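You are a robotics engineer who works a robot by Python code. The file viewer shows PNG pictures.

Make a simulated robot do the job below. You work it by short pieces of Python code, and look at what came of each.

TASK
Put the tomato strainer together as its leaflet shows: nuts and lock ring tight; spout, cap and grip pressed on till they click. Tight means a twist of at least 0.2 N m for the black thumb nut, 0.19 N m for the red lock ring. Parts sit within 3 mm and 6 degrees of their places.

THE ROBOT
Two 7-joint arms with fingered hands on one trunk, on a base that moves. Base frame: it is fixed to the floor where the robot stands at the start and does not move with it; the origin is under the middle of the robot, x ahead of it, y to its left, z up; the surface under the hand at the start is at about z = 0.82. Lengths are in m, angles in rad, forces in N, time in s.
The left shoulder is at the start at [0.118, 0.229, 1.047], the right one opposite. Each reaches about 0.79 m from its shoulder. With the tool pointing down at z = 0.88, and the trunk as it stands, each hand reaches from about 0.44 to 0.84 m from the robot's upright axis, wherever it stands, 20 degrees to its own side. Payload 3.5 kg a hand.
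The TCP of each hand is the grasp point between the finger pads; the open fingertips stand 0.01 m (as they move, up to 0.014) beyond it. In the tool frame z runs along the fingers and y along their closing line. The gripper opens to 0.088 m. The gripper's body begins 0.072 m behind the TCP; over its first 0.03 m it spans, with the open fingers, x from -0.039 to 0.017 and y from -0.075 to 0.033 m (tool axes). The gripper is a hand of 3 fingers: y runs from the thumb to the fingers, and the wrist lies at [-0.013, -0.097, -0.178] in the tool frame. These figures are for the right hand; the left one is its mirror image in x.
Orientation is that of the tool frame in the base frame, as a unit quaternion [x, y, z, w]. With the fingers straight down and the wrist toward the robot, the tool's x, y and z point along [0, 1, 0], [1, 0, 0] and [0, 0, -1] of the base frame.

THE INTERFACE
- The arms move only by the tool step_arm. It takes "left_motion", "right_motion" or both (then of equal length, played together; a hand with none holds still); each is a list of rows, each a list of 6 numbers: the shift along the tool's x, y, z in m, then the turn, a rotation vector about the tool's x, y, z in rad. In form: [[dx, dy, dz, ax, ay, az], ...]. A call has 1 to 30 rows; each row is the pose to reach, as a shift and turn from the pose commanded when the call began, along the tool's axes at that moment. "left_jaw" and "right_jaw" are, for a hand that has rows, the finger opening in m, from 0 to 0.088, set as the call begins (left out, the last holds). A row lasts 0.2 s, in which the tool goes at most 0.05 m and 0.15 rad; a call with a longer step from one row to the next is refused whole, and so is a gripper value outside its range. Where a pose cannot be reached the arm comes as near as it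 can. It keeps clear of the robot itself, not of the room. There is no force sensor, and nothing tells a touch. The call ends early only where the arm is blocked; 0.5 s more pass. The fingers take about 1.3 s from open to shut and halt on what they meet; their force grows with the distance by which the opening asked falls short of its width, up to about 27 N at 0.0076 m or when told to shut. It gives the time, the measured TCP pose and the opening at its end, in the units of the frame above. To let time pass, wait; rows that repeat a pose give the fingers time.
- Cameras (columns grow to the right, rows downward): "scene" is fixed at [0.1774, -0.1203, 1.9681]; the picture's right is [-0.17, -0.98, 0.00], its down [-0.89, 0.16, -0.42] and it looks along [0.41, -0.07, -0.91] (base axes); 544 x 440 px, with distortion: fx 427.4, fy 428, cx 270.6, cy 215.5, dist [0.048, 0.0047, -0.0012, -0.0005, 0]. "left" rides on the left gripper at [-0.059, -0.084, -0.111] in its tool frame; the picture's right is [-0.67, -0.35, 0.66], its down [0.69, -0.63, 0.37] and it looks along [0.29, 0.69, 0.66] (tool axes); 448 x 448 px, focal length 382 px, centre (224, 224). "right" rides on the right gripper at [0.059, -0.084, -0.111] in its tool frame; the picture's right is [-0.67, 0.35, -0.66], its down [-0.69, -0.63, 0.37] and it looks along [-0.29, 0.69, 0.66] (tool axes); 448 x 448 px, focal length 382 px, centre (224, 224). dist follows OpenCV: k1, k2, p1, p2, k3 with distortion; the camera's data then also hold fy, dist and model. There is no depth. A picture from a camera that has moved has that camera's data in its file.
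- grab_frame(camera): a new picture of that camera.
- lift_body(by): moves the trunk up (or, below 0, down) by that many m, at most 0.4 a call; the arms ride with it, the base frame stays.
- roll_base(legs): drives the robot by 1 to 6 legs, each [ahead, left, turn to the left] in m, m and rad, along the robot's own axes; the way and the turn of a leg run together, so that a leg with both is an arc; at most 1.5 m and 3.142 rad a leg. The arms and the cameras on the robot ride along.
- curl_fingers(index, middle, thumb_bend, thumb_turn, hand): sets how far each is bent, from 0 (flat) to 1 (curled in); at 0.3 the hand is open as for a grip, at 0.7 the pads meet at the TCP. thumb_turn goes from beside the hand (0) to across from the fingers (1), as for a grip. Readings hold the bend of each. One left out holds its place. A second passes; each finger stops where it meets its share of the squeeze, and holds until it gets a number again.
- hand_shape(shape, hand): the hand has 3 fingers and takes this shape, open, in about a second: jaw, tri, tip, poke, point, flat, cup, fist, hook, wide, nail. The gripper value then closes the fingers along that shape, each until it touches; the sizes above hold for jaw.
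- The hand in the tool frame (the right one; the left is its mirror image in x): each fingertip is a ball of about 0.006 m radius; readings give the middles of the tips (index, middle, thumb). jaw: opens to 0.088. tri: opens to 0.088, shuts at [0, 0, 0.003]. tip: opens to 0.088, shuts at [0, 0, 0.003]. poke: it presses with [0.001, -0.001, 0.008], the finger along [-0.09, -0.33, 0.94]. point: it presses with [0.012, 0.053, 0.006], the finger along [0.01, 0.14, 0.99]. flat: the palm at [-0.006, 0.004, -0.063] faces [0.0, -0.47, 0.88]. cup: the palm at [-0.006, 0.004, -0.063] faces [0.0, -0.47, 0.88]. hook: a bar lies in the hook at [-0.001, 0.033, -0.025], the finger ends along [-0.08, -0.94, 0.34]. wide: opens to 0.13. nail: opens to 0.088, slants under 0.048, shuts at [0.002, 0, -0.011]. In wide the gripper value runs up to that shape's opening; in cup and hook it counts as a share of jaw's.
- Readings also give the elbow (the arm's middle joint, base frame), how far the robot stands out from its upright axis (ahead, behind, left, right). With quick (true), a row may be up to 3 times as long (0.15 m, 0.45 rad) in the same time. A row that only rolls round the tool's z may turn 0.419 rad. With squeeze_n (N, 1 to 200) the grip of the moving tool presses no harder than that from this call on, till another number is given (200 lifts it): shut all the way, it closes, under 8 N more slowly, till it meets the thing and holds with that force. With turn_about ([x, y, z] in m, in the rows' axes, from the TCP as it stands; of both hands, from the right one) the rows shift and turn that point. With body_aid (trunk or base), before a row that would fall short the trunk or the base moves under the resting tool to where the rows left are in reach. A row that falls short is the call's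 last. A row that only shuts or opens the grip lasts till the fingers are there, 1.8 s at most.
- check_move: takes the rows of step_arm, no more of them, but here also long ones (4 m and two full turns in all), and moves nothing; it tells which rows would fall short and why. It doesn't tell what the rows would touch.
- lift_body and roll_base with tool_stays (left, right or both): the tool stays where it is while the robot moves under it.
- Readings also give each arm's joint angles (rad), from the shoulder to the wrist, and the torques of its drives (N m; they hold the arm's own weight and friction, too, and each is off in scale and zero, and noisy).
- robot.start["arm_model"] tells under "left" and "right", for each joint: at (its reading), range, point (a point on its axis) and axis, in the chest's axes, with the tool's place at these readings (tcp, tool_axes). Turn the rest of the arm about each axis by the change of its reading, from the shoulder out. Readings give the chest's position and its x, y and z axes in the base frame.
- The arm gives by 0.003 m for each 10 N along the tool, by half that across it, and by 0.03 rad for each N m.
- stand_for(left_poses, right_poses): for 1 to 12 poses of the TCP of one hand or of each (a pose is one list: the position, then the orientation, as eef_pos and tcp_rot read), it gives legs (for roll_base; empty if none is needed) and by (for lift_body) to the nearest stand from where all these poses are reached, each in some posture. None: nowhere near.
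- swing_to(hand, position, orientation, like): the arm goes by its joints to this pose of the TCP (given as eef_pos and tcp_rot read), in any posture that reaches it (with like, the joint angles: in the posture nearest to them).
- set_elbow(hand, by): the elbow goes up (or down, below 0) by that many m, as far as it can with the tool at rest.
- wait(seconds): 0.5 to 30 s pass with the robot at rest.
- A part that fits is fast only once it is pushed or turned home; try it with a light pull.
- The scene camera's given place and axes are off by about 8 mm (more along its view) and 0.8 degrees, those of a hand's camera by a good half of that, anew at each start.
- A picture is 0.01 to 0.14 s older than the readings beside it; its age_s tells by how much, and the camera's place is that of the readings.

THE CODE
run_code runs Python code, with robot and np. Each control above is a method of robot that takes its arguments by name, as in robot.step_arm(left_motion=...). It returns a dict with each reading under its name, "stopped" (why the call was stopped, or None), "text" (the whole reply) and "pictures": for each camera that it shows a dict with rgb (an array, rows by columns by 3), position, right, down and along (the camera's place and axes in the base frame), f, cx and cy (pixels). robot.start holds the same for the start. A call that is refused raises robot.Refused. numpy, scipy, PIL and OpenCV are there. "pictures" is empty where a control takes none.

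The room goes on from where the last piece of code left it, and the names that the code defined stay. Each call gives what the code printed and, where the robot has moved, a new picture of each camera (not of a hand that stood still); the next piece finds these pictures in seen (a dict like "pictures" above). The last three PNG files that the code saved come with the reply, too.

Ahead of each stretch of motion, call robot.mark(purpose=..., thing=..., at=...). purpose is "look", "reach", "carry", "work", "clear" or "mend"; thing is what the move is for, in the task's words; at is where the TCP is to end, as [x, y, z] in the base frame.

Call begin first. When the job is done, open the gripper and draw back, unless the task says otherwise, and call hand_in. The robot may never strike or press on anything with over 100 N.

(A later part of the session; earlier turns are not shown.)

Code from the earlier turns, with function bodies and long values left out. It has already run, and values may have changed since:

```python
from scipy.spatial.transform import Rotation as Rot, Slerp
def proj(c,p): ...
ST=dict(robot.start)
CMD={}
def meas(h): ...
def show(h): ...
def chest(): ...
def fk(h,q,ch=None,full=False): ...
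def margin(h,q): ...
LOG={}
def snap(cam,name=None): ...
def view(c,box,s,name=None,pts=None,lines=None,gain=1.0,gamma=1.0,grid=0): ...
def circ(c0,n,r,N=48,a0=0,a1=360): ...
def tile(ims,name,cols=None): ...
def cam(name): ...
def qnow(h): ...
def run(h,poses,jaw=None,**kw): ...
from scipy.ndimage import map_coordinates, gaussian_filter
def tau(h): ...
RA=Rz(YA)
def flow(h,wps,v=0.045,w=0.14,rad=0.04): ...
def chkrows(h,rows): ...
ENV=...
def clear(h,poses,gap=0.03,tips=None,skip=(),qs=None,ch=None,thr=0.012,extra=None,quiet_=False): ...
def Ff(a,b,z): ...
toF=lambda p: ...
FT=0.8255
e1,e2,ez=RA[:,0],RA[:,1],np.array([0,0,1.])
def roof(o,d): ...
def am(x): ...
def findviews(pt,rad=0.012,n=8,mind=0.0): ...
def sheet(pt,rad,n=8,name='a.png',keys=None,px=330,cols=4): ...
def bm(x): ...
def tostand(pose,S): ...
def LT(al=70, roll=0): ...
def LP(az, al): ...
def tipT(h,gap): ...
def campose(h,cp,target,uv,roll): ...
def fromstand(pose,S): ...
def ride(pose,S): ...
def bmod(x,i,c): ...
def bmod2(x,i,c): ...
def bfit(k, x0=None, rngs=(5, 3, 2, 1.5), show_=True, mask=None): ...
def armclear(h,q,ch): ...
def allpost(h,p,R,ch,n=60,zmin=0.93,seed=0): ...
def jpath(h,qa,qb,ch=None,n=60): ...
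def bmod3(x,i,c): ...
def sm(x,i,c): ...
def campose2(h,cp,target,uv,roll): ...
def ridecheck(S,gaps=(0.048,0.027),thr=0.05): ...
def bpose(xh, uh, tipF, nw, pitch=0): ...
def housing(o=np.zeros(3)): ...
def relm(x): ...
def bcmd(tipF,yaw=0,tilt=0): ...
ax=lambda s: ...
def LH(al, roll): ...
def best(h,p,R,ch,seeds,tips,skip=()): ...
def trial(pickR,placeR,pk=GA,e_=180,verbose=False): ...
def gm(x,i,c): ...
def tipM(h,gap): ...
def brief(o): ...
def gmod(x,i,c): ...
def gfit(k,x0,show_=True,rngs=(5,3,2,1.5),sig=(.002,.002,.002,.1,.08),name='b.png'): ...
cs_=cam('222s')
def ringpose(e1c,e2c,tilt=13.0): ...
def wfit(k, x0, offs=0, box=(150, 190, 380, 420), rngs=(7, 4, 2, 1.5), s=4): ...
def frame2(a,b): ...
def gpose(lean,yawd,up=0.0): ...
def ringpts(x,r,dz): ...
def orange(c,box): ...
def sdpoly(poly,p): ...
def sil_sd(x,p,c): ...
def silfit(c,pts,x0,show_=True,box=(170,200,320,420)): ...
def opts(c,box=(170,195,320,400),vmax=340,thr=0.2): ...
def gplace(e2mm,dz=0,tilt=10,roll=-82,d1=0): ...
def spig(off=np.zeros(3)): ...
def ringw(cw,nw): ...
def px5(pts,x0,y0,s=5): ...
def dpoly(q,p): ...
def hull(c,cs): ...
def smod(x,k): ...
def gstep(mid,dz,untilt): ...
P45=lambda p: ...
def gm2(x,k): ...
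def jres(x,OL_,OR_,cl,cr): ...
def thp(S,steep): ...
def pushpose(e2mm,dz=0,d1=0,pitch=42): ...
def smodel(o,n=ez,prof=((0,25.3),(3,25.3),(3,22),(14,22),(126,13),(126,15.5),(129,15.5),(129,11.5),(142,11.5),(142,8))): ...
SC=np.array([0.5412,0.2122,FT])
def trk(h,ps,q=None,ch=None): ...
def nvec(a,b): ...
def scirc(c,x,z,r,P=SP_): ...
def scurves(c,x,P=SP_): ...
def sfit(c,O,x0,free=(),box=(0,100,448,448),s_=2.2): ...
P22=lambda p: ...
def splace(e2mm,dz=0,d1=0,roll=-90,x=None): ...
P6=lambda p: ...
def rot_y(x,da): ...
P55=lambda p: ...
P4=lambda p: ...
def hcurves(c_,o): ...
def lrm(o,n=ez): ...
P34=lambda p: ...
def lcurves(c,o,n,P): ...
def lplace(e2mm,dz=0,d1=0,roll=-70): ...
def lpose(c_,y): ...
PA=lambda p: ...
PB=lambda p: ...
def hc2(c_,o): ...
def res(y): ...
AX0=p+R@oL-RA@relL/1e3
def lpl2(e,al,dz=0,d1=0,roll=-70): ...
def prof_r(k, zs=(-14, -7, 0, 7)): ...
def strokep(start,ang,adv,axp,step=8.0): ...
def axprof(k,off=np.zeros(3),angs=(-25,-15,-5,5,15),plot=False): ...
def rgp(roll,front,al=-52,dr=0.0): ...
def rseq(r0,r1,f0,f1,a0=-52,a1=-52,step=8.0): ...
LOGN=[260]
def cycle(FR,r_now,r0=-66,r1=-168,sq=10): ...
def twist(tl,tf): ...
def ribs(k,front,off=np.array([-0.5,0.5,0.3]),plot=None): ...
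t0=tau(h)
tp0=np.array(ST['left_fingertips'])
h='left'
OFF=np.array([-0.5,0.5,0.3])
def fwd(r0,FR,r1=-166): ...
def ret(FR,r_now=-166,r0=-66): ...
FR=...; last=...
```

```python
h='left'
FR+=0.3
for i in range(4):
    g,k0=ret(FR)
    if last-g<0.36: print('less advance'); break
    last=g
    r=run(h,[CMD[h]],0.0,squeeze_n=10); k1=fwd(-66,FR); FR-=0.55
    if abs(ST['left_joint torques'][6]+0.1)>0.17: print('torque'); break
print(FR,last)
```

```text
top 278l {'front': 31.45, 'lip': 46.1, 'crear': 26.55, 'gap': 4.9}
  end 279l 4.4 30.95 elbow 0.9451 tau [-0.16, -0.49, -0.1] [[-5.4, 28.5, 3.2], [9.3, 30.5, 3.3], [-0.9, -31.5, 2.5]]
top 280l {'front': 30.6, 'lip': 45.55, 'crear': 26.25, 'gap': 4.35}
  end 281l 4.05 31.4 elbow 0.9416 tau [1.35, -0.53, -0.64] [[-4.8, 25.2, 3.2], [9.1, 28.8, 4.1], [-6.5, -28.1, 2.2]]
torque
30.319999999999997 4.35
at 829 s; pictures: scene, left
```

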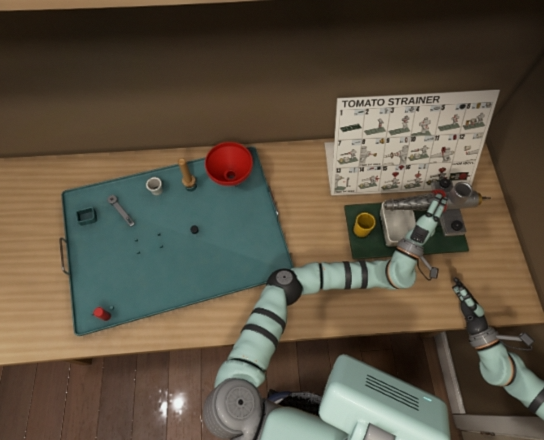

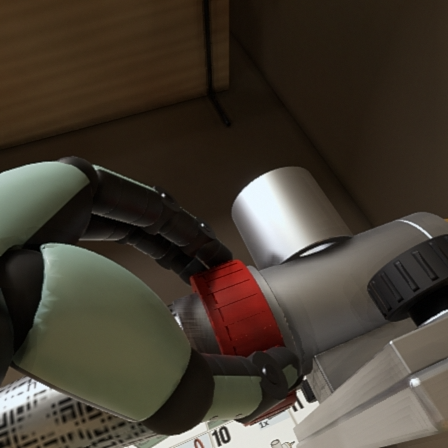

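```python
show('left'); tl=tau('left')
snap('scene','281s'); snap('right','281r')
tile([view(cam(k),(335,160,500,270),5,None,gain=1.2) for k in ('241s','281s')],'a.png',cols=2)
tile([view(cam(k),(0,0,448,300),1.8,None,gain=1.2) for k in ('267r','281r')],'b.png',cols=2)
```

```text
left t 829.1 pos [ 0.5643 -0.6246  0.9961] err [-9.7601  2.1703  5.777 ] rot err [-0.2172 -0.9007 -0.6344] gap 0.0434 
   q [1.588, 0.328, -1.175, 1.26, -0.471, -1.276, 2.358] tau [10.04, 8.77, 4.77, -4.28, 1.35, -0.53, -0.64]
Traceback (most recent call last):
  File "code486", line 3, in <module>
    tile([view(cam(k),(335,160,500,270),5,None,gain=1.2) for k in ('241s','281s')],'a.png',cols=2)
               ~~~^^^
  File "code13", line 25, in cam
    else: c['position'],M=SC
          ^^^^^^^^^^^^^^^
ValueError: too many values to unpack (expected 2)
at 829 s; pictures: none, as the robot has not moved
```

```python
SCREEN0=SC.copy()
for k,v in list(globals().items()):
    try:
        if isinstance(v,(tuple,list)) and len(v)==2 and np.shape(v[0])==(3,) and abs(v[0][2]-1.968)<0.05: print('tuple',k,v)
        elif isinstance(v,dict) and 'position' in v and abs(v['position'][2]-1.968)<0.05: print('cam',k,v['position'],v['right'],v['down'],v['along'])
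        elif isinstance(v,np.ndarray) and v.shape==(3,) and abs(v[2]-1.968)<0.05: print('vec',k,v)
    except Exception as e: pass
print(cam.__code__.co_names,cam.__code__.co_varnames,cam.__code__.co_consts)
tile([view(LOG[k],(335,160,500,270),5,None,gain=1.2) for k in ('241s','281s')],'a.png',cols=2)
tile([view(cam(k),(0,0,448,300),1.8,None,gain=1.2) for k in ('267r','281r')],'b.png',cols=2)
```

```text
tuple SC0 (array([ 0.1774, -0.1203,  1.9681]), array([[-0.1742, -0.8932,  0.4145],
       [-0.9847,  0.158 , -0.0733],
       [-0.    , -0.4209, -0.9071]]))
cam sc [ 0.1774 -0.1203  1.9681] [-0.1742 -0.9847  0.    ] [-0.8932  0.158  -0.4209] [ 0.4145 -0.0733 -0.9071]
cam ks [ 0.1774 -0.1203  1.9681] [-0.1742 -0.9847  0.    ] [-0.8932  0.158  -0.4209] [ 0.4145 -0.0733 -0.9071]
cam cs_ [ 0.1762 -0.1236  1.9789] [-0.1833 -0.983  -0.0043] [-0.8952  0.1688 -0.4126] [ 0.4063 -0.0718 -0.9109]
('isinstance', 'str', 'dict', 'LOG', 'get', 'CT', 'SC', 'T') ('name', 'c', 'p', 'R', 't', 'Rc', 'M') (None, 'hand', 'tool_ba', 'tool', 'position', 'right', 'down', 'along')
at 829 s; pictures: a.png, b.png
```

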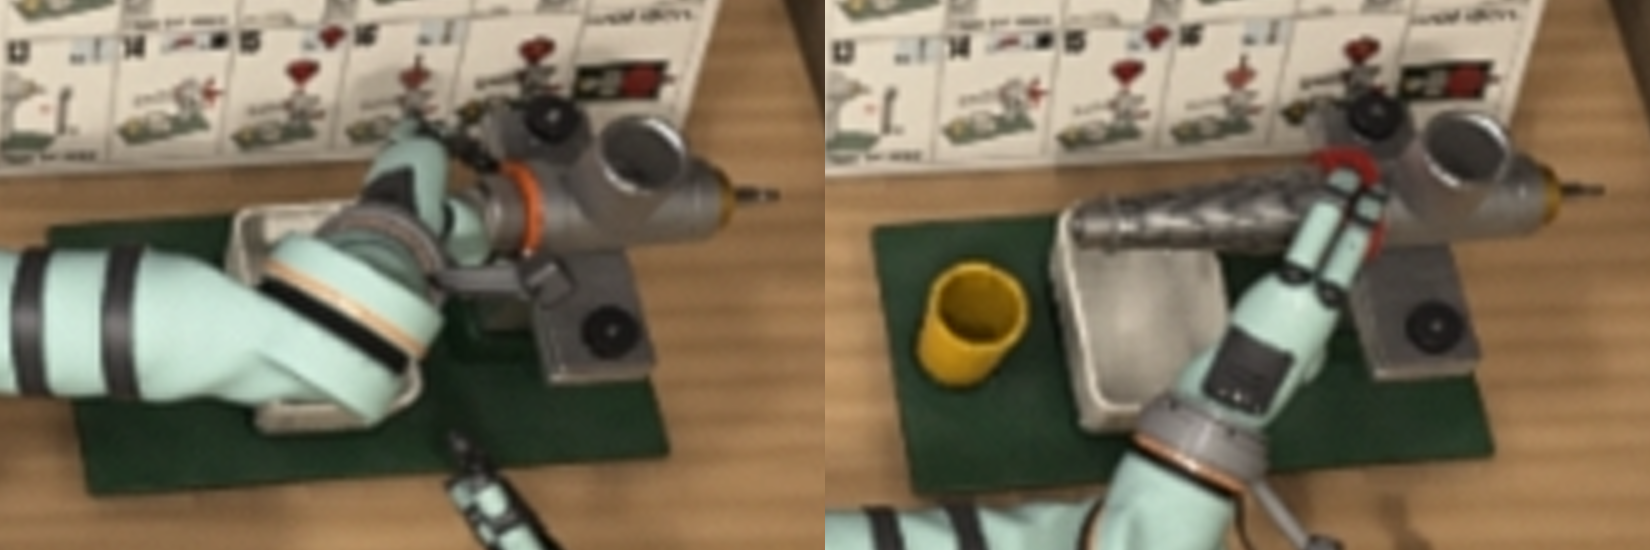

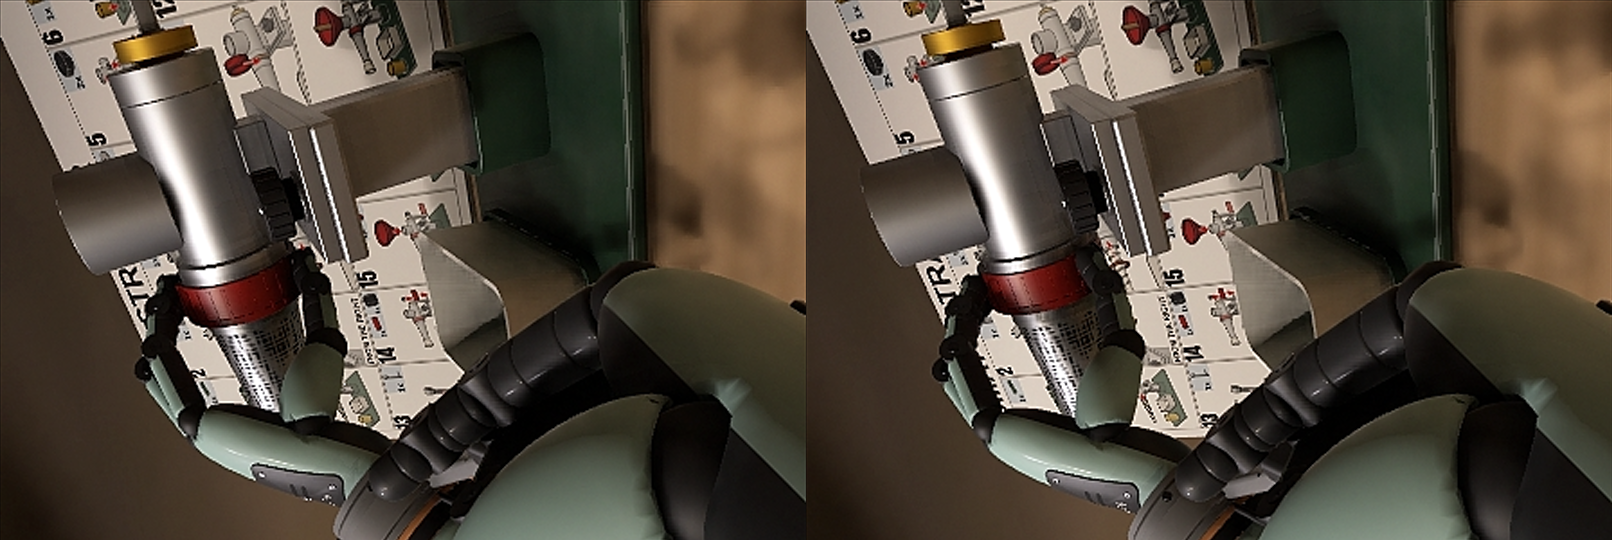

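```python
SC=(np.array(cs_['position']),np.c_[cs_['right'],cs_['down'],cs_['along']])
print(proj(cam('281s'),np.array([[0.837,0.109,0.867],[0.483,0.27,0.879]])))
h='left'
robot.mark(purpose='clear',thing='red lock ring',at=list(CMD[h][0]))
r=run(h,[CMD[h]],0.076); show(h)
twist(tl,tau(h))
snap('left','282l'); snap('right','282r'); print(axprof('282l',OFF))
view(cam('282l'),(130,170,380,420),3.6,'a.png',gain=1.4); view(cam('282r'),(20,0,260,260),3.6,'b.png',gain=1.2)
```

```text
[[153.4673 183.6775]
 [ 98.2025 312.0732]]
left t 830.7 pos [ 0.572  -0.626   0.9938] err [-2.0601  0.7703  3.477 ] rot err [-0.3168 -1.5146  0.0663] gap 0.0759 
   q [1.593, 0.325, -1.18, 1.236, -0.489, -1.278, 2.37] tau [15.86, 2.77, 5.59, 0.94, -0.38, -0.26, 0.0]
dtau [-5.82  6.   -0.82 -5.22  1.73 -0.27 -0.64] F [11.3  1.2 -7. ] twist about -e2 0.10 +- 0.12
{'front': 29.8, 'lip': 50.05, 'crear': 28.45, 'gap': 1.35}
at 831 s; pictures: scene, left, a.png, b.png
```

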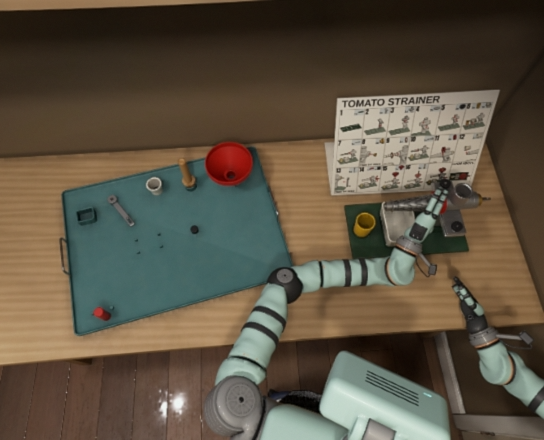

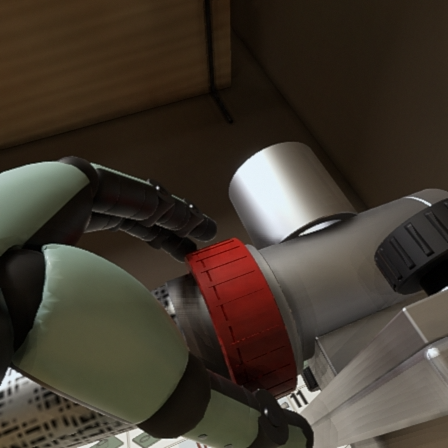

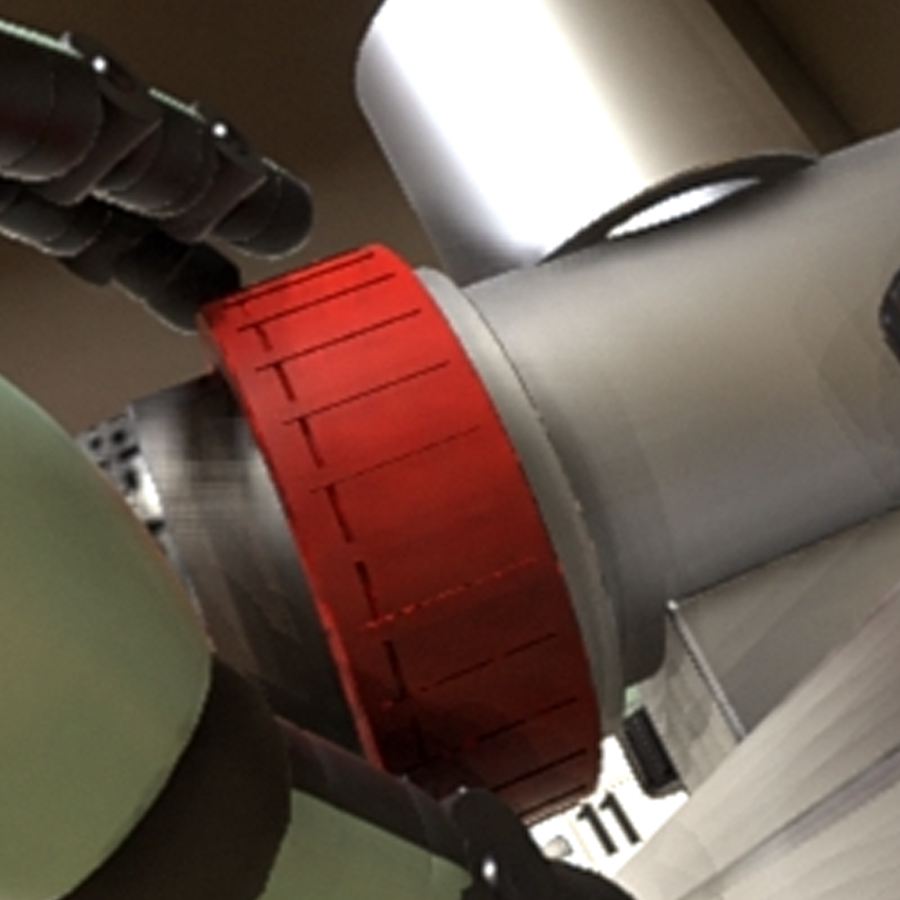

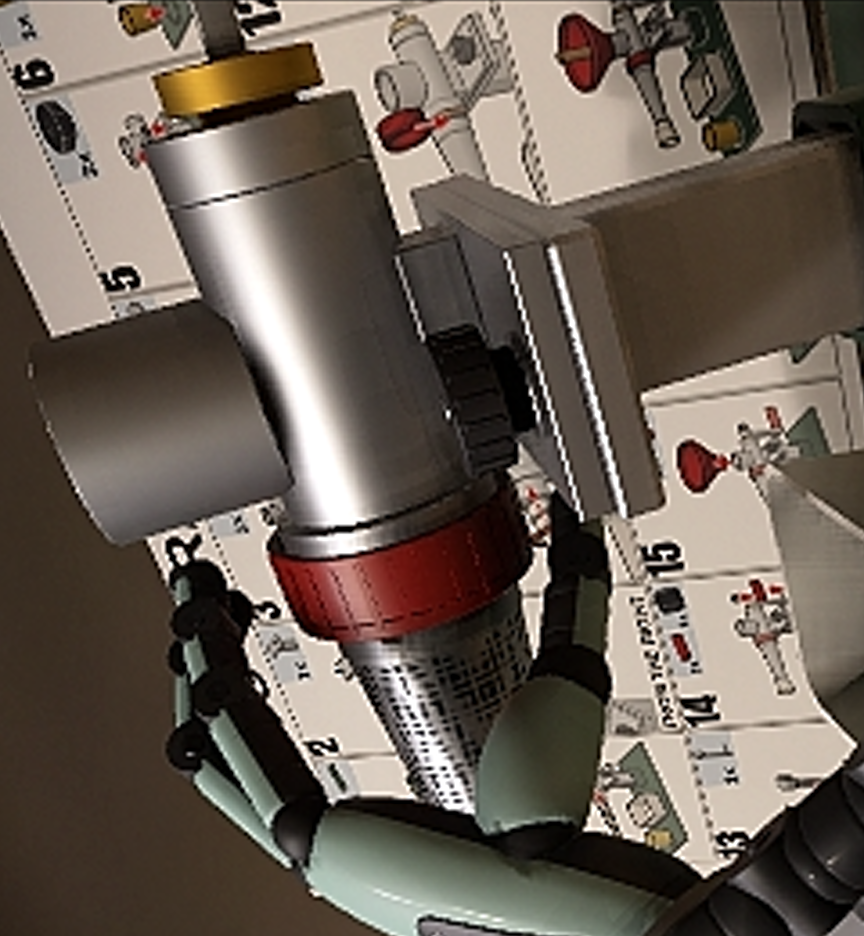

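```python
pt=Ff(0,-56,33); ks_=[]
for k in LOG:
    c_=cam(k)
    try: n_=int(''.join(ch_ for ch_ in k if ch_.isdigit()))
    except: continue
    if n_<185 or k.endswith('s'): continue
    d=pt-c_['position']; q=proj(c_,np.array([pt,pt]))[0]
    if d@c_['along']>0 and (q>10).all() and (q<438).all(): ks_.append((k,round(np.linalg.norm(d)*1e3),toF(c_['position']).round().tolist()))
print(ks_)
```

```text
[('111r0', 197, [-65.0, 102.0, 131.0]), ('111r1', 196, [-64.0, 102.0, 130.0]), ('111r2', 197, [-66.0, 102.0, 131.0]), ('111r3', 197, [-65.0, 103.0, 130.0]), ('112r0', 198, [-69.0, 102.0, 131.0]), ('112r1', 197, [-70.0, 102.0, 129.0]), ('112r2', 196, [-67.0, 100.0, 129.0]), ('112r3', 196, [-68.0, 101.0, 129.0]), ('113r0', 197, [-68.0, 103.0, 128.0]), ('113r1', 196, [-68.0, 102.0, 128.0]), ('113r2', 198, [-71.0, 101.0, 130.0]), ('114r0', 197, [-69.0, 102.0, 128.0]), ('114r1', 196, [-70.0, 101.0, 127.0]), ('114r2', 197, [-71.0, 101.0, 129.0]), ('115r0', 199, [-74.0, 102.0, 128.0]), ('132r0', 228, [109.0, 123.0, 122.0]), ('132r1', 250, [122.0, 143.0, 121.0]), ('132r2', 249, [142.0, 128.0, 122.0]), ('132r3', 227, [128.0, 110.0, 120.0]), ('138r0b', 234, [159.0, 112.0, 66.0]), ('138r0c', 231, [156.0, 112.0, 66.0]), ('138r1b', 231, [156.0, 111.0, 65.0]), ('138r1c', 231, [156.0, 111.0, 67.0]), ('141r0b', 228, [114.0, 141.0, 46.0]), ('141r0c', 228, [114.0, 141.0, 46.0]), ('141r1b', 232, [148.0, 122.0, 46.0]), ('141r1c', 232, [148.0, 123.0, 44.0]), ('197r', 207, [-151.0, -171.0, 115.0]), ('197l', 261, [-2.0, -12.0, 290.0]), ('198r', 187, [-95.0, -194.0, 115.0]), ('198l', 261, [-2.0, -12.0, 291.0]), ('199r', 177, [-94.0, -182.0, 114.0]), ('199l', 261, [-2.0, -12.0, 290.0]), ('200r', 159, [-95.0, -156.0, 114.0]), ('200l', 261, [-2.0, -12.0, 290.0]), ('201r', 156, [-95.0, -150.0, 113.0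]), ('201l', 261, [-1.0, -15.0, 290.0]), ('202r', 166, [-93.0, -167.0, 115.0]), ('202l', 261, [-1.0, -12.0, 291.0]), ('203r', 159, [-92.0, -157.0, 113.0]), ('203l', 261, [-2.0, -15.0, 291.0]), ('204r', 162, [-91.0, -160.0, 116.0]), ('205ra', 161, [-91.0, -160.0, 115.0]), ('205r', 162, [-92.0, -160.0, 116.0]), ('206r', 368, [-366.0, -96.0, 33.0]), ('254l', 208, [-33.0, 99.0, 167.0]), ('255l', 208, [-33.0, 99.0, 168.0]), ('256l', 208, [-138.0, 99.0, 49.0]), ('256r', 330, [-330.0, -60.0, 34.0]), ('257r', 330, [-330.0, -60.0, 34.0]), ('259r', 330, [-330.0, -60.0, 34.0]), ('267r', 330, [-330.0, -60.0, 33.0]), ('280l', 188, [-22.0, 57.0, 181.0]), ('281r', 333, [-333.0, -58.0, 33.0]), ('282r', 329, [-329.0, -60.0, 34.0])]
at 831 s; pictures: none, as the robot has not moved
```

```python
def crop_at(k,pt,rad,px=450,gain=1.2,lines=None):
    c_=cam(k); q=proj(c_,np.array([pt,pt]))[0]; rr=rad*c_['f']/((pt-c_['position'])@c_['along'])
    return view(c_,(q[0]-rr,q[1]-rr,q[0]+rr,q[1]+rr),px/(2*rr),None,gain=gain,lines=None if lines is None else [proj(c_,l) for l in lines])
tile([crop_at(k,Ff(0,-58,33),0.04) for k in ('206r','256r','282r','203l','205r','203r')],'a.png',cols=3)
```

```text
at 831 s; pictures: a.png
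```

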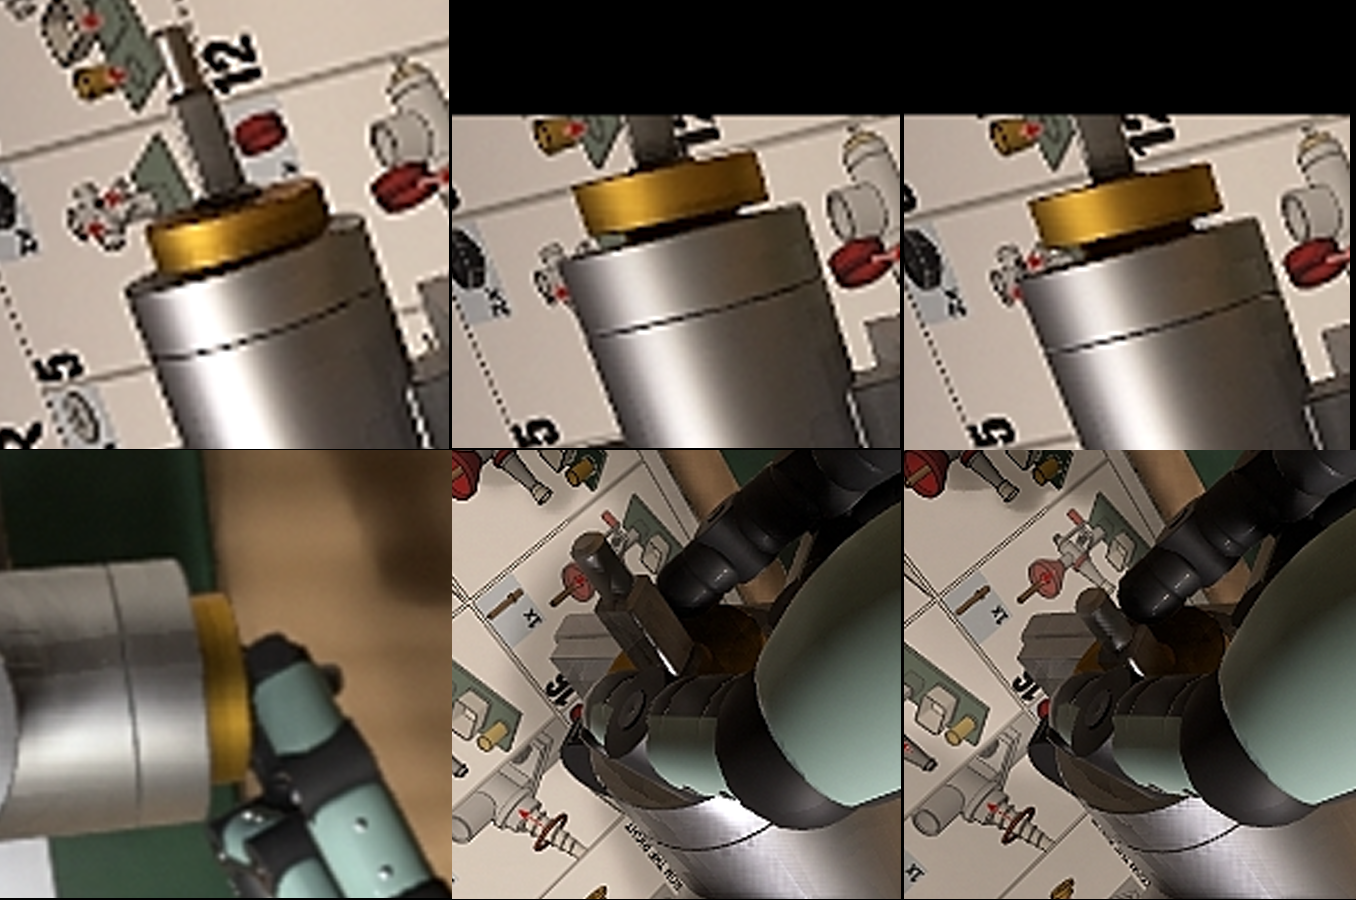

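```python
def bline(k,r_,es=np.arange(-100,-30,0.1),angs=(-20,-10,0,10,20),off=np.zeros(3)):
    c_=cam(k); cp=toF(c_['position'])-[0,0,33]-off; a0=np.arctan2(cp[2],cp[0]); acc=0
    for a in np.radians(angs)+a0:
        q=proj(c_,Ff(0,0,33)+(np.c_[np.full_like(es,r_*np.cos(a)),es,np.full_like(es,r_*np.sin(a))]+off)@RA.T/1e3)
        acc=acc+np.array([map_coordinates(c_['rgb'][...,i].astype(float),[q[:,1],q[:,0]],order=1) for i in range(3)])/len(angs)
    return es,acc
for k in ('206r','256r','282r','203l'):
    es,a=bline(k,16.0); yl=a[0]-a[2]; i=np.where(yl>0.55*yl.max())[0]
    es,b=bline(k,22.0); g=b.mean(0); m=(es>-45)&(es<-34); gr=es[m][np.argmin((g-gaussian_filter(g,20))[m])]
    print(k,'yellow',es[i[0]].round(1),es[i[-1]].round(1),'groove',gr.round(1),'flange inner - groove',(es[i[-1]]-gr).round(1),'outer - groove',(es[i[0]]-gr).round(1))
view(cam('228l'),(65,0,200,125),7,'a.png',gain=1.4)
view(cam('245l'),(150,30,300,150),6,'b.png',gain=1.1)
view(cam('246l'),(150,30,448,260),3,'c.png',gain=1.1)
```

```text
206r yellow -61.4 -54.3 groove -40.9 flange inner - groove -13.4 outer - groove -20.5
256r yellow -66.6 -59.4 groove -44.8 flange inner - groove -14.6 outer - groove -21.8
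282r yellow -64.7 -57.6 groove -42.5 flange inner - groove -15.1 outer - groove -22.2
203l yellow -100.0 -52.0 groove -38.3 flange inner - groove -13.7 outer - groove -61.7
at 831 s; pictures: a.png, b.png, c.png
```

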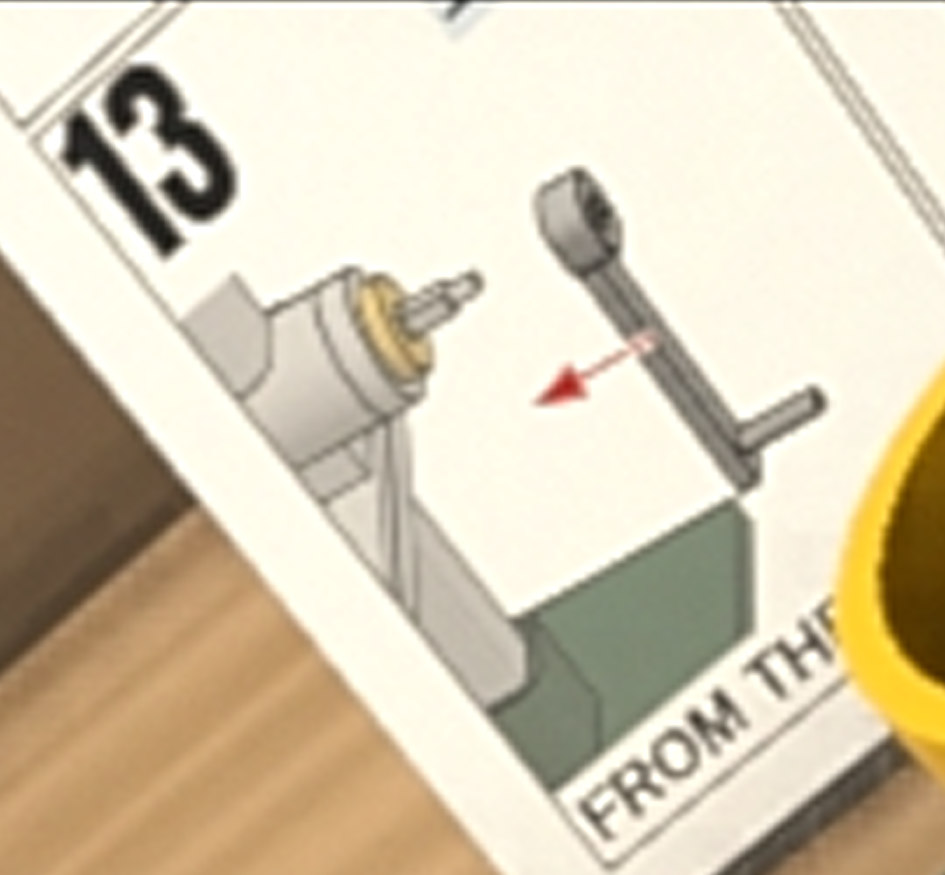

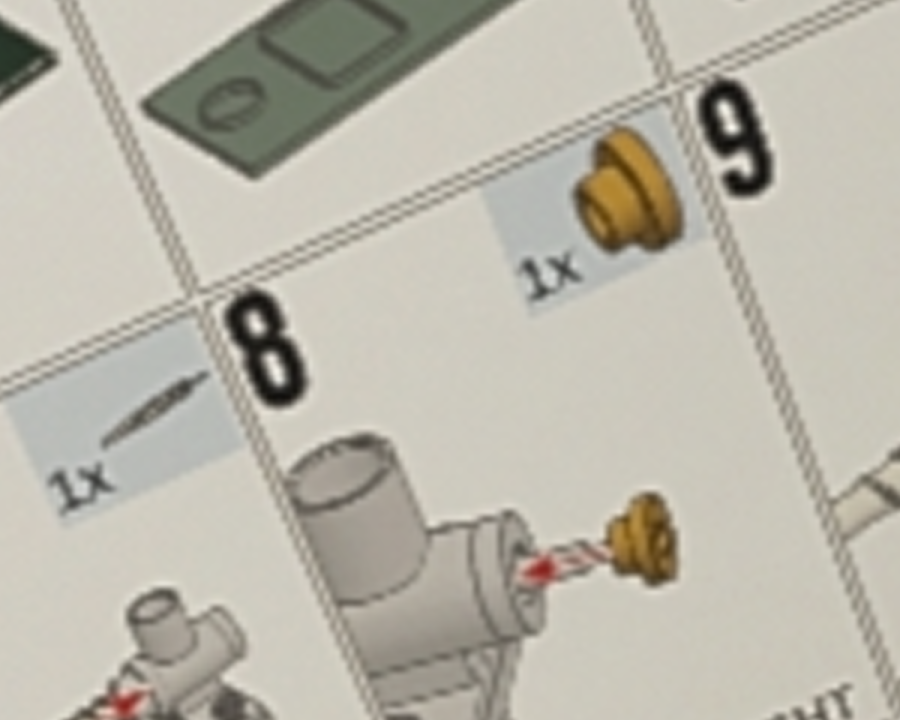

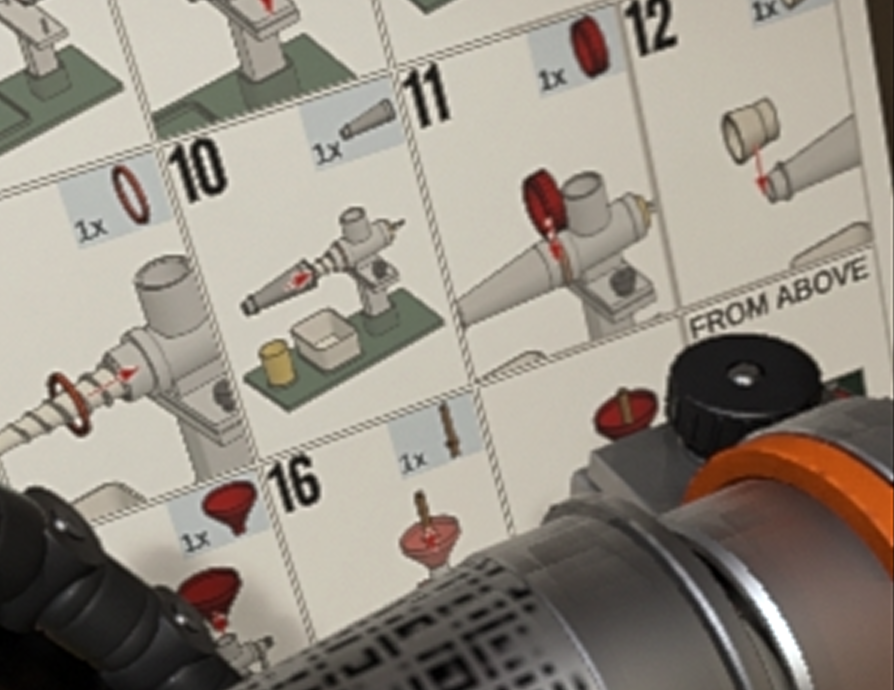

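```python
h='left'
FR=30.3
robot.mark(purpose='work',thing='red lock ring',at=list(rgp(-104,FR)[0]))
r=run(h,rseq(-166,-85,FR+0.3,FR+0.3),0.074); snap('left','283l'); print(axprof('283l',OFF))
r=run(h,[CMD[h]],0.0,squeeze_n=16)
snap('left','284l'); snap('right','284r'); t0=tau(h); tp0=np.array(ST['left_fingertips'])
r=run(h,rseq(-85,-104.3,FR+0.3,FR+0.3),None); show(h); tl=tau(h)
snap('left','285l'); snap('right','285r')
for k in ('283l','284l','285l'):
    g=axprof(k,OFF); a0,rb=ribs(k,g['front']); print(k,g,a0,rb,(a0+rb).round(1))
print(((np.array(ST['left_fingertips'])-tp0)*1e3).round(1),(tau(h)-t0).round(2))
tile([view(cam(k),(170,230,320,390),5,None,gain=1.8) for k in ('284l','285l')],'a.png',cols=2)
tile([view(cam(k),(80,130,190,200),7,None,gain=1.6) for k in ('284r','285r')],'b.png',cols=2)
```

```text
{'front': 30.55, 'lip': 49.65, 'crear': 26.25, 'gap': 4.3}
left t 836.0 pos [ 0.5737 -0.6258  0.9996] err [-2.4495  0.4955  7.2411] rot err [-0.5073 -0.3523 -0.2286] gap 0.0479 
   q [1.698, 0.229, -0.628, 1.169, 0.714, -1.511, 1.958] tau [11.29, 3.62, 1.98, -0.06, -0.26, -0.42, -0.44]
283l {'front': 30.55, 'lip': 49.65, 'crear': 26.25, 'gap': 4.3} 117.5 [-54.5 -43.3 -31.4 -19.1  -6.3  16.5  29.7  43.4  58.4] [ 63.   74.2  86.1  98.4 111.2 134.  147.2 160.9 175.9]
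284l {'front': 30.75, 'lip': 49.95, 'crear': 26.5, 'gap': 4.25} 117.7 [-54.7 -43.5 -31.6 -19.2  -6.5  16.3  29.5] [ 63.   74.2  86.1  98.5 111.2 134.  147.2]
285l {'front': 29.25, 'lip': 48.9, 'crear': 28.05, 'gap': 1.2} 135.0 [-49.7 -37.4 -24.8 -12.   10.7  23.7  33.4] [ 85.3  97.6 110.2 123.  145.7 158.7 168.4]
[[ 0.8 -1.7 -0.6]
 [ 1.  -0.2  0.6]
 [-4.2  1.6 -1.9]] [-4.28 -0.68 -0.89 -2.59 -0.1  -0.46 -0.43]
at 836 s; pictures: scene, left, a.png, b.png
```

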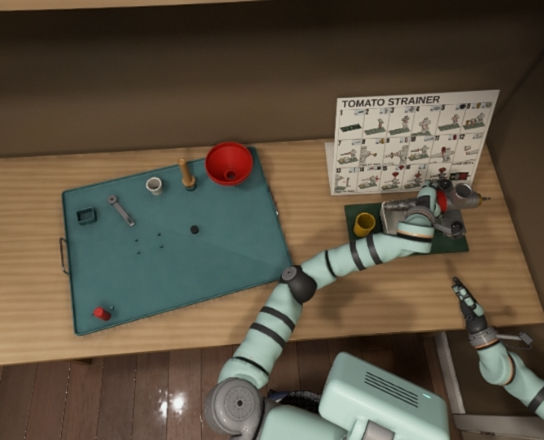

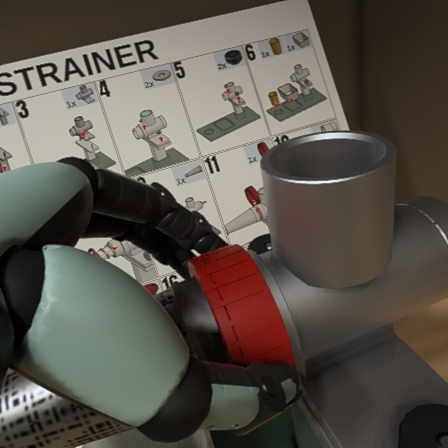

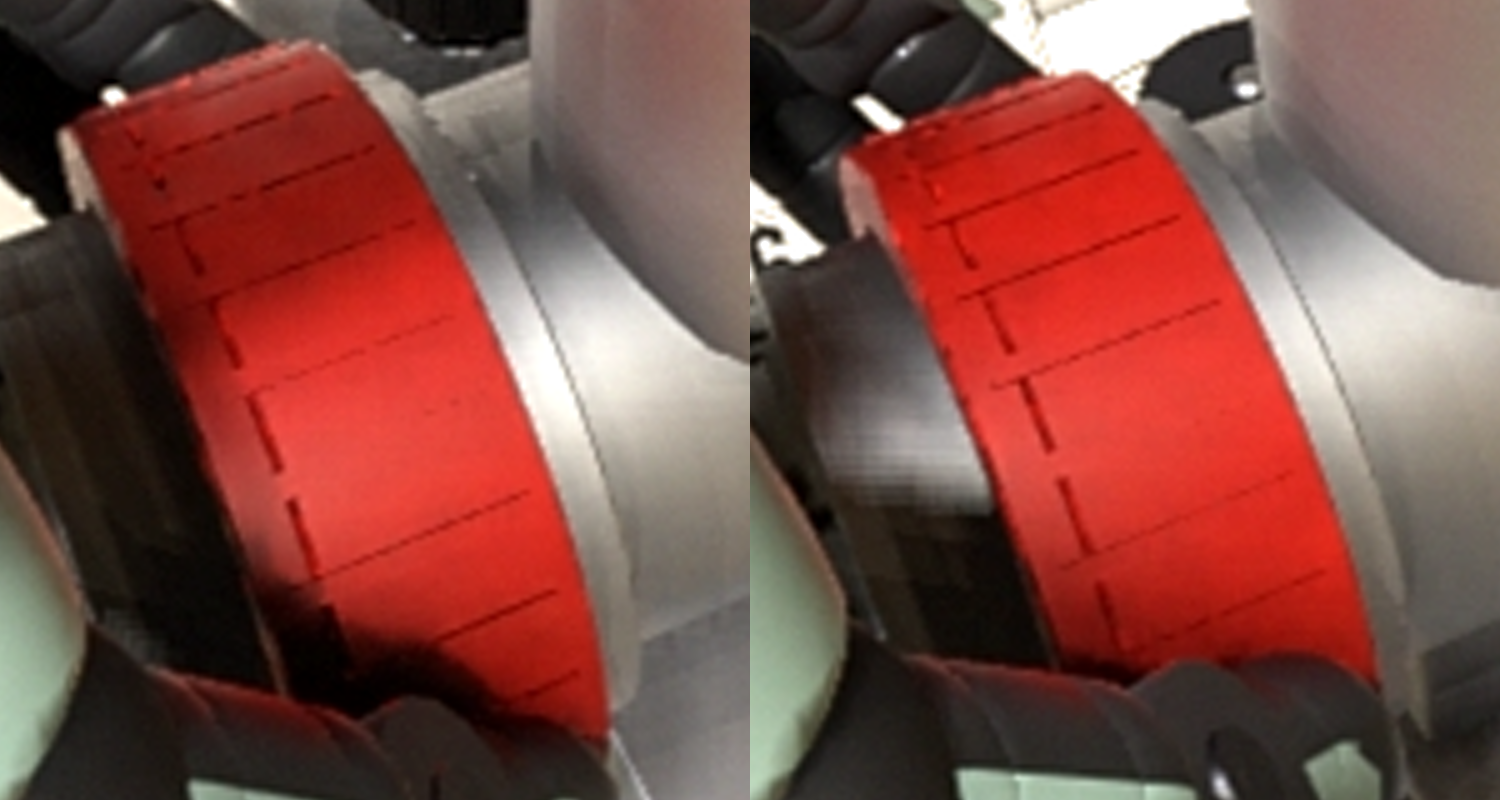

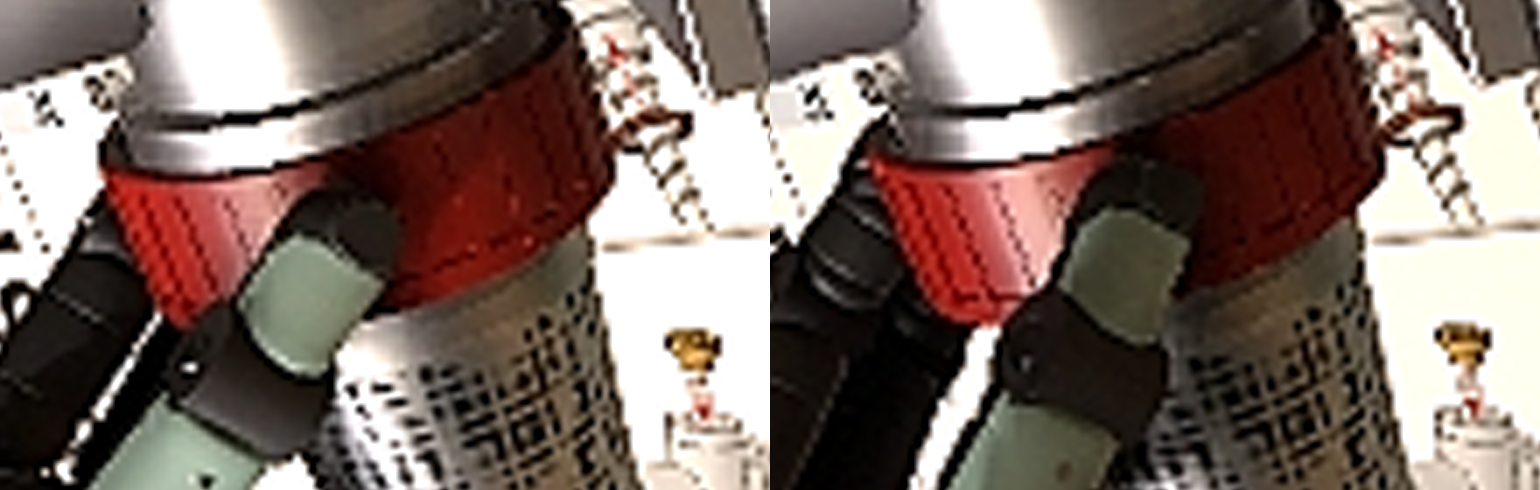

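```python
h='left'
pl=meas(h)[0].copy()
r=run(h,[CMD[h]],0.076); show(h); tf=tau(h)
print('spring back',RA.T@(meas(h)[0]-pl)*1e3)
f_=fk('left',qnow('left'),full=True); A_x=np.array(f_[3]); Pp=np.array(f_[2]); cen=AX0+e2*0.040+ez*0.0015
J=np.array([np.r_[np.cross(A_x[i],cen-Pp[i])@RA,A_x[i]@RA] for i in range(7)]); print(J.round(2)); d=tl-tf; print(d.round(2))
sig=np.array([0.4,0.4,0.25,0.25,0.06,0.06,0.04])
for pr in ([8,8,8,0.15,2,0.15],[10,10,10,0.05,2,0.05],[20,20,20,1,2,1]):
    W=J/sig[:,None]; C=np.linalg.inv(W.T@W+np.diag(1/np.array(pr)**2.)); x=C@W.T@(d/sig); print(x.round(2),np.sqrt(np.diag(C)).round(2),((J@x-d)/sig).round(1))
snap('left','286l'); g=axprof('286l',OFF); a0,rb=ribs('286l',g['front']); print(g,(a0+rb).round(1))
```

```text
left t 838.0 pos [ 0.5758 -0.627   0.9943] err [-0.3495 -0.7045  1.9411] rot err [-0.2624 -1.1926 -0.0811] gap 0.0749 
   q [1.693, 0.229, -0.641, 1.173, 0.693, -1.506, 1.963] tau [16.44, 3.13, 4.15, 2.34, -0.39, 0.17, -0.01]
spring back [ 2.2182 -0.9642 -5.3   ]
[[-0.12 -0.15  0.63 -0.44 -0.85 -0.28]
 [ 0.52  0.41  0.12  0.05 -0.34  0.94]
 [ 0.1   0.06  0.26 -0.86  0.46  0.21]
 [-0.3  -0.14  0.25 -0.44 -0.46 -0.78]
 [-0.15 -0.07 -0.11 -0.09  0.88 -0.46]
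 [-0.09 -0.16  0.08 -0.83  0.21 -0.51]
 [ 0.   -0.02  0.03 -0.75  0.49  0.44]]
[-5.15  0.49 -2.17 -2.4   0.13 -0.59 -0.43]
[ 3.57 -2.02 -8.22 -0.04 -0.46 -0.11] [0.84 1.03 0.57 0.13 0.13 0.1 ] [ 0.7 -1.   0.1 -0.5 -0.1 -0.4  0.2]
[ 3.44 -2.42 -8.27  0.   -0.48 -0.02] [0.68 0.76 0.46 0.05 0.08 0.05] [ 0.7 -1.4 -0.2 -0.5 -0.3 -0.5  0.5]
[ 3.03 -0.07 -8.83 -0.33 -0.61 -0.33] [1.11 1.88 0.82 0.28 0.21 0.18] [-0.  -0.3  0.3 -0.1 -0.  -0.1 -0. ]
{'front': 30.2, 'lip': 49.8, 'crear': 25.95, 'gap': 4.25} [ 78.1  88.3  99.7 111.8 124.4 146.9 160. ]
at 838 s; pictures: scene, left
```

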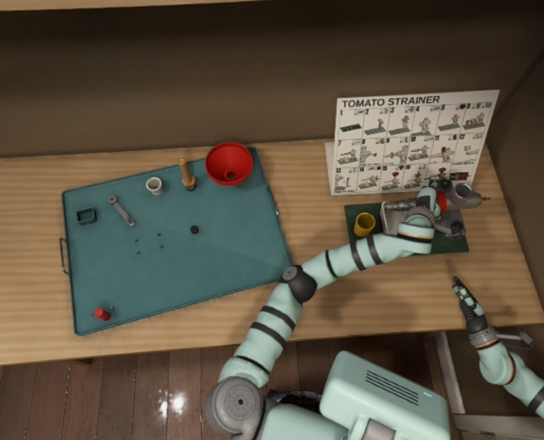

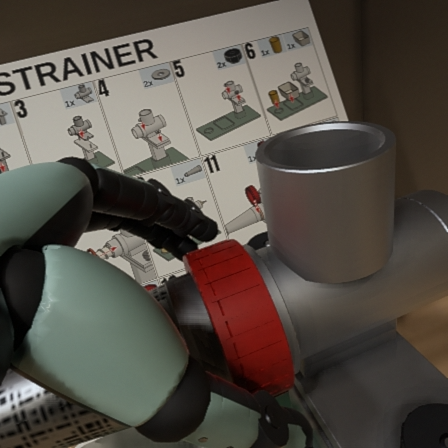

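```python
h='left'
ENV['lring']=('c',Ff(0,30,33),Ff(0,50,33),0.03,0.03)
SPT=np.array([0.837,0.1094,FT])
ts=np.array([[-0.005,0.034,0.003],[0.009,0.034,0.003],[0,-0.035,0.002]])
for al in (-5,-15):
  for az in (-135,-120,-105,-90):
    o=best('left',SPT+ez*0.028,LP(az,al),chest(),[np.array([0.3,1.5,0.136,1.72,1.06,-1.36,0.44]),np.array([0.89,1.57,-0.61,1.08,1.54,-0.9,-0.06])],ts,skip=('spout',)); print(al,az,brief(o) if o else None)
  for roll in (-70,-90,-110):
    o=best('left',Ff(0,200,33),LH(al,roll),chest(),[qnow(h)],ts,skip=('stip','screen','auger')); print('   place',roll,brief(o) if o else None)
```

```text
-5 -135 None
-5 -120 mg 0.43 [ 1.21  1.25 -0.13  0.47  1.63 -1.43 -0.34] elb [0.47 0.09 1.  ] 30.5 rimfar middletip
-5 -105 mg 0.71 [ 1.1   1.4  -0.49  0.74  1.74 -1.23  0.1 ] elb [0.45 0.12 1.  ] 28.6 rimfar middletip
-5 -90 mg 0.82 [ 1.01  1.28 -0.13  0.85  1.32 -1.41  0.5 ] elb [0.45 0.12 0.97] 28.9 rimfar middletip
   place -70 mg 0.69 [ 1.06  0.31 -0.07  1.82  0.94 -1.38  2.2 ] elb [ 0.41 -0.11  0.82] -57.5 table upper
   place -90 mg 0.67 [ 0.99  0.42 -0.21  1.84  0.72 -0.97  1.97] elb [ 0.42 -0.07  0.81] -62.3 table upper
   place -110 mg 0.71 [ 0.96  0.53 -0.34  1.8   0.42 -0.56  1.83] elb [ 0.43 -0.05  0.82] -56.7 table upper
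-15 -135 mg 0.55 [ 1.11  1.27 -0.1   0.58  1.71 -1.41 -0.61] elb [0.46 0.11 0.99] 34.9 rimfar middletip
-15 -120 mg 0.78 [ 1.05  1.42 -0.48  0.81  1.77 -1.17 -0.2 ] elb [0.45 0.13 1.  ] 31.0 rimfar middletip
-15 -105 mg 0.88 [ 1.07  1.45 -0.58  0.92  1.57 -1.16  0.23] elb [0.45 0.14 1.01] 29.2 rimfar middletip
-15 -90 mg 0.90 [ 1.14  1.42 -0.66  0.93  1.41 -1.28  0.63] elb [0.45 0.12 1.01] 29.4 rimfar indextip
   place -70 mg 0.74 [ 1.15  0.38 -0.1   1.77  1.09 -1.55  2.21] elb [ 0.44 -0.11  0.85] -29.3 table upper
   place -90 mg 0.67 [ 1.07  0.46 -0.22  1.84  0.83 -1.2   1.98] elb [ 0.44 -0.08  0.84] -41.4 table upper
   place -110 mg 0.66 [ 1.02  0.56 -0.35  1.86  0.51 -0.82  1.84] elb [ 0.44 -0.05  0.83] -42.6 table upper
at 838 s; pictures: none, as the robot has not moved
```

```python
for al in (-10,-20):
  for roll in (-70,-90):
    o=allpost('left',Ff(0,200,33),LH(al,roll),chest(),n=25,zmin=0.94)
    print(al,roll); 
    for x in o[:5]: print('   ',np.round(x[0],2),np.round(x[1],2),round(float(np.min(margin('left',x[0]))),2))
```

```text
-10 -70
    [ 2.14  1.13 -1.86  1.83  0.42 -0.45 -2.69] [ 0.48 -0.02  1.14] 0.31
    [ 1.47  1.03 -0.92  1.82 -2.59  0.81 -0.81] [ 0.5  -0.    0.99] 0.27
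    [ 2.44  1.   -2.29  1.82  2.81  0.43  1.  ] [ 0.45 -0.05  1.2 ] 0.06
    [ 2.58  0.87 -2.52  1.81 -0.36 -0.51 -1.47] [ 0.43 -0.08  1.23] 0.05
    [ 1.68  1.12 -1.23  1.83  0.86 -0.66  2.96] [0.5  0.   1.05] 0.04
-10 -90
    [ 1.83  1.13 -1.53  1.88  0.16 -0.68 -2.84] [ 0.5  -0.    1.07] 0.16
    [ 1.48  1.06 -1.06  1.87  0.42 -0.72  2.94] [0.5  0.01 1.  ] 0.06
    [ 2.52  0.84 -2.52  1.86 -0.21 -0.89 -1.7 ] [ 0.44 -0.09  1.21] 0.04
    [ 2.    1.12 -1.76  1.88  2.83  0.69  0.19] [ 0.49 -0.01  1.11] 0.03
-20 -70
    [ 1.43  0.93 -0.74  1.75  1.26 -1.08  2.46] [ 0.5  -0.02  0.98] 0.55
    [ 1.59  1.04 -0.99  1.76 -2.36  0.9  -1.08] [ 0.5  -0.01  1.02] 0.5
    [ 2.47  1.   -2.26  1.76  0.39 -0.22 -2.61] [ 0.45 -0.05  1.2 ] 0.3
    [ 1.92  1.14 -1.47  1.77  1.18 -0.61  2.7 ] [ 0.49 -0.01  1.1 ] 0.3
    [ 2.57  0.92 -2.43  1.75 -0.19 -0.21 -1.93] [ 0.43 -0.07  1.22] 0.14
-20 -90
    [ 2.17  1.11 -1.88  1.86  0.33 -0.62 -2.88] [ 0.48 -0.02  1.14] 0.13
    [ 1.81  1.13 -1.4   1.87  0.6  -0.72  2.94] [ 0.5  -0.    1.07] 0.06
    [ 1.43  0.99 -0.88  1.85 -2.82  0.91 -1.09] [ 0.5  -0.01  0.98] 0.04
    [ 2.48  0.96 -2.34  1.85  2.83  0.61  0.56] [ 0.45 -0.06  1.21] 0.04
    [ 2.6   0.84 -2.53  1.85 -0.14 -0.66 -1.94] [ 0.43 -0.09  1.23] 0.03
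at 838 s; pictures: none, as the robot has not moved
```

```python
h='left'
p,R=CMD[h]; Rg=LP(-108,-25)
GP=(SPT+ez*0.027,Rg); HV=(GP[0]+ez*0.03-Rg[:,2]*0.012,Rg)
Rm=Slerp([0,1],Rot.from_matrix([R,Rg]))
wps=[(p-R[:,2]*0.06+ez*0.02,R),(np.array([0.66,-0.25,1.08]),Rm(0.35).as_matrix()),(np.array([0.76,0.08,0.97]),Rm(0.9).as_matrix()),HV]
ps=flow(h,wps,v=0.048,w=0.14,rad=0.06)
qs=trk(h,ps+[GP]); to=np.array(ST['left_fingertips'])
clear(h,ps[:3],tips=to,qs=qs[:3],thr=0.008); clear(h,ps[3:],tips=ts,qs=qs[3:-1],thr=0.03)
if chkrows(h,ps):
    robot.mark(purpose='reach',thing='white spout',at=list(GP[0]))
    r=run(h,ps[:3],None) if False else None
    r=run(h,ps,0.072); show(h); print(r['stopped'],ST['left_fingertips'],ST['left_elbow'])
    snap('left','287l'); snap('right','287r'); c=cam('287l')
    def spm(o,n=ez): return [circ(o+n*z/1e3,n,r/1e3) for z,r in ((0,16),(14,16),(41.5,21),(41.5,18.5))]
    view(c,(170,190,370,390),4.6,'a.png',lines=[proj(c,l) for l in spm(SPT)],gain=1.0); view(c,(170,190,370,390),4.6,'b.png',gain=1.0); view(cam('287r'),(20,0,330,310),3,'c.png',gain=1.2)
```

```text
trk n 21 maxerr 0.0 min margin 0.64 max dq 0.17 end [ 0.92  1.34 -0.25  1.04  1.25 -1.29  0.24]
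clear: all > 8 mm ((np.float64(13.3), 'lring', 0, 'thumbtip'))
clear: [(19.5, 'spout', 16, 'indextip'), (29.6, 'pusher', 15, 'palm')]
left 20 rows: every row is in reach
left t 843.1 pos [0.8364 0.1039 0.901 ] err [ 0.9672 -0.6768  7.6243] rot err [-0.1915 -1.0109  0.1046] gap 0.0728 
   q [0.997, 1.121, 0.225, 1.054, 0.981, -1.607, 0.133] tau [11.16, 11.75, 3.04, 3.43, -0.09, 0.25, 0.03]
None [[-0.006, 0.0424, 0.0036], [0.0093, 0.0418, 0.0037], [0.0002, -0.0425, 0.0032]] [0.4586, 0.094, 0.9448]
at 843 s; pictures: scene, left, a.png, b.png, c.png
```

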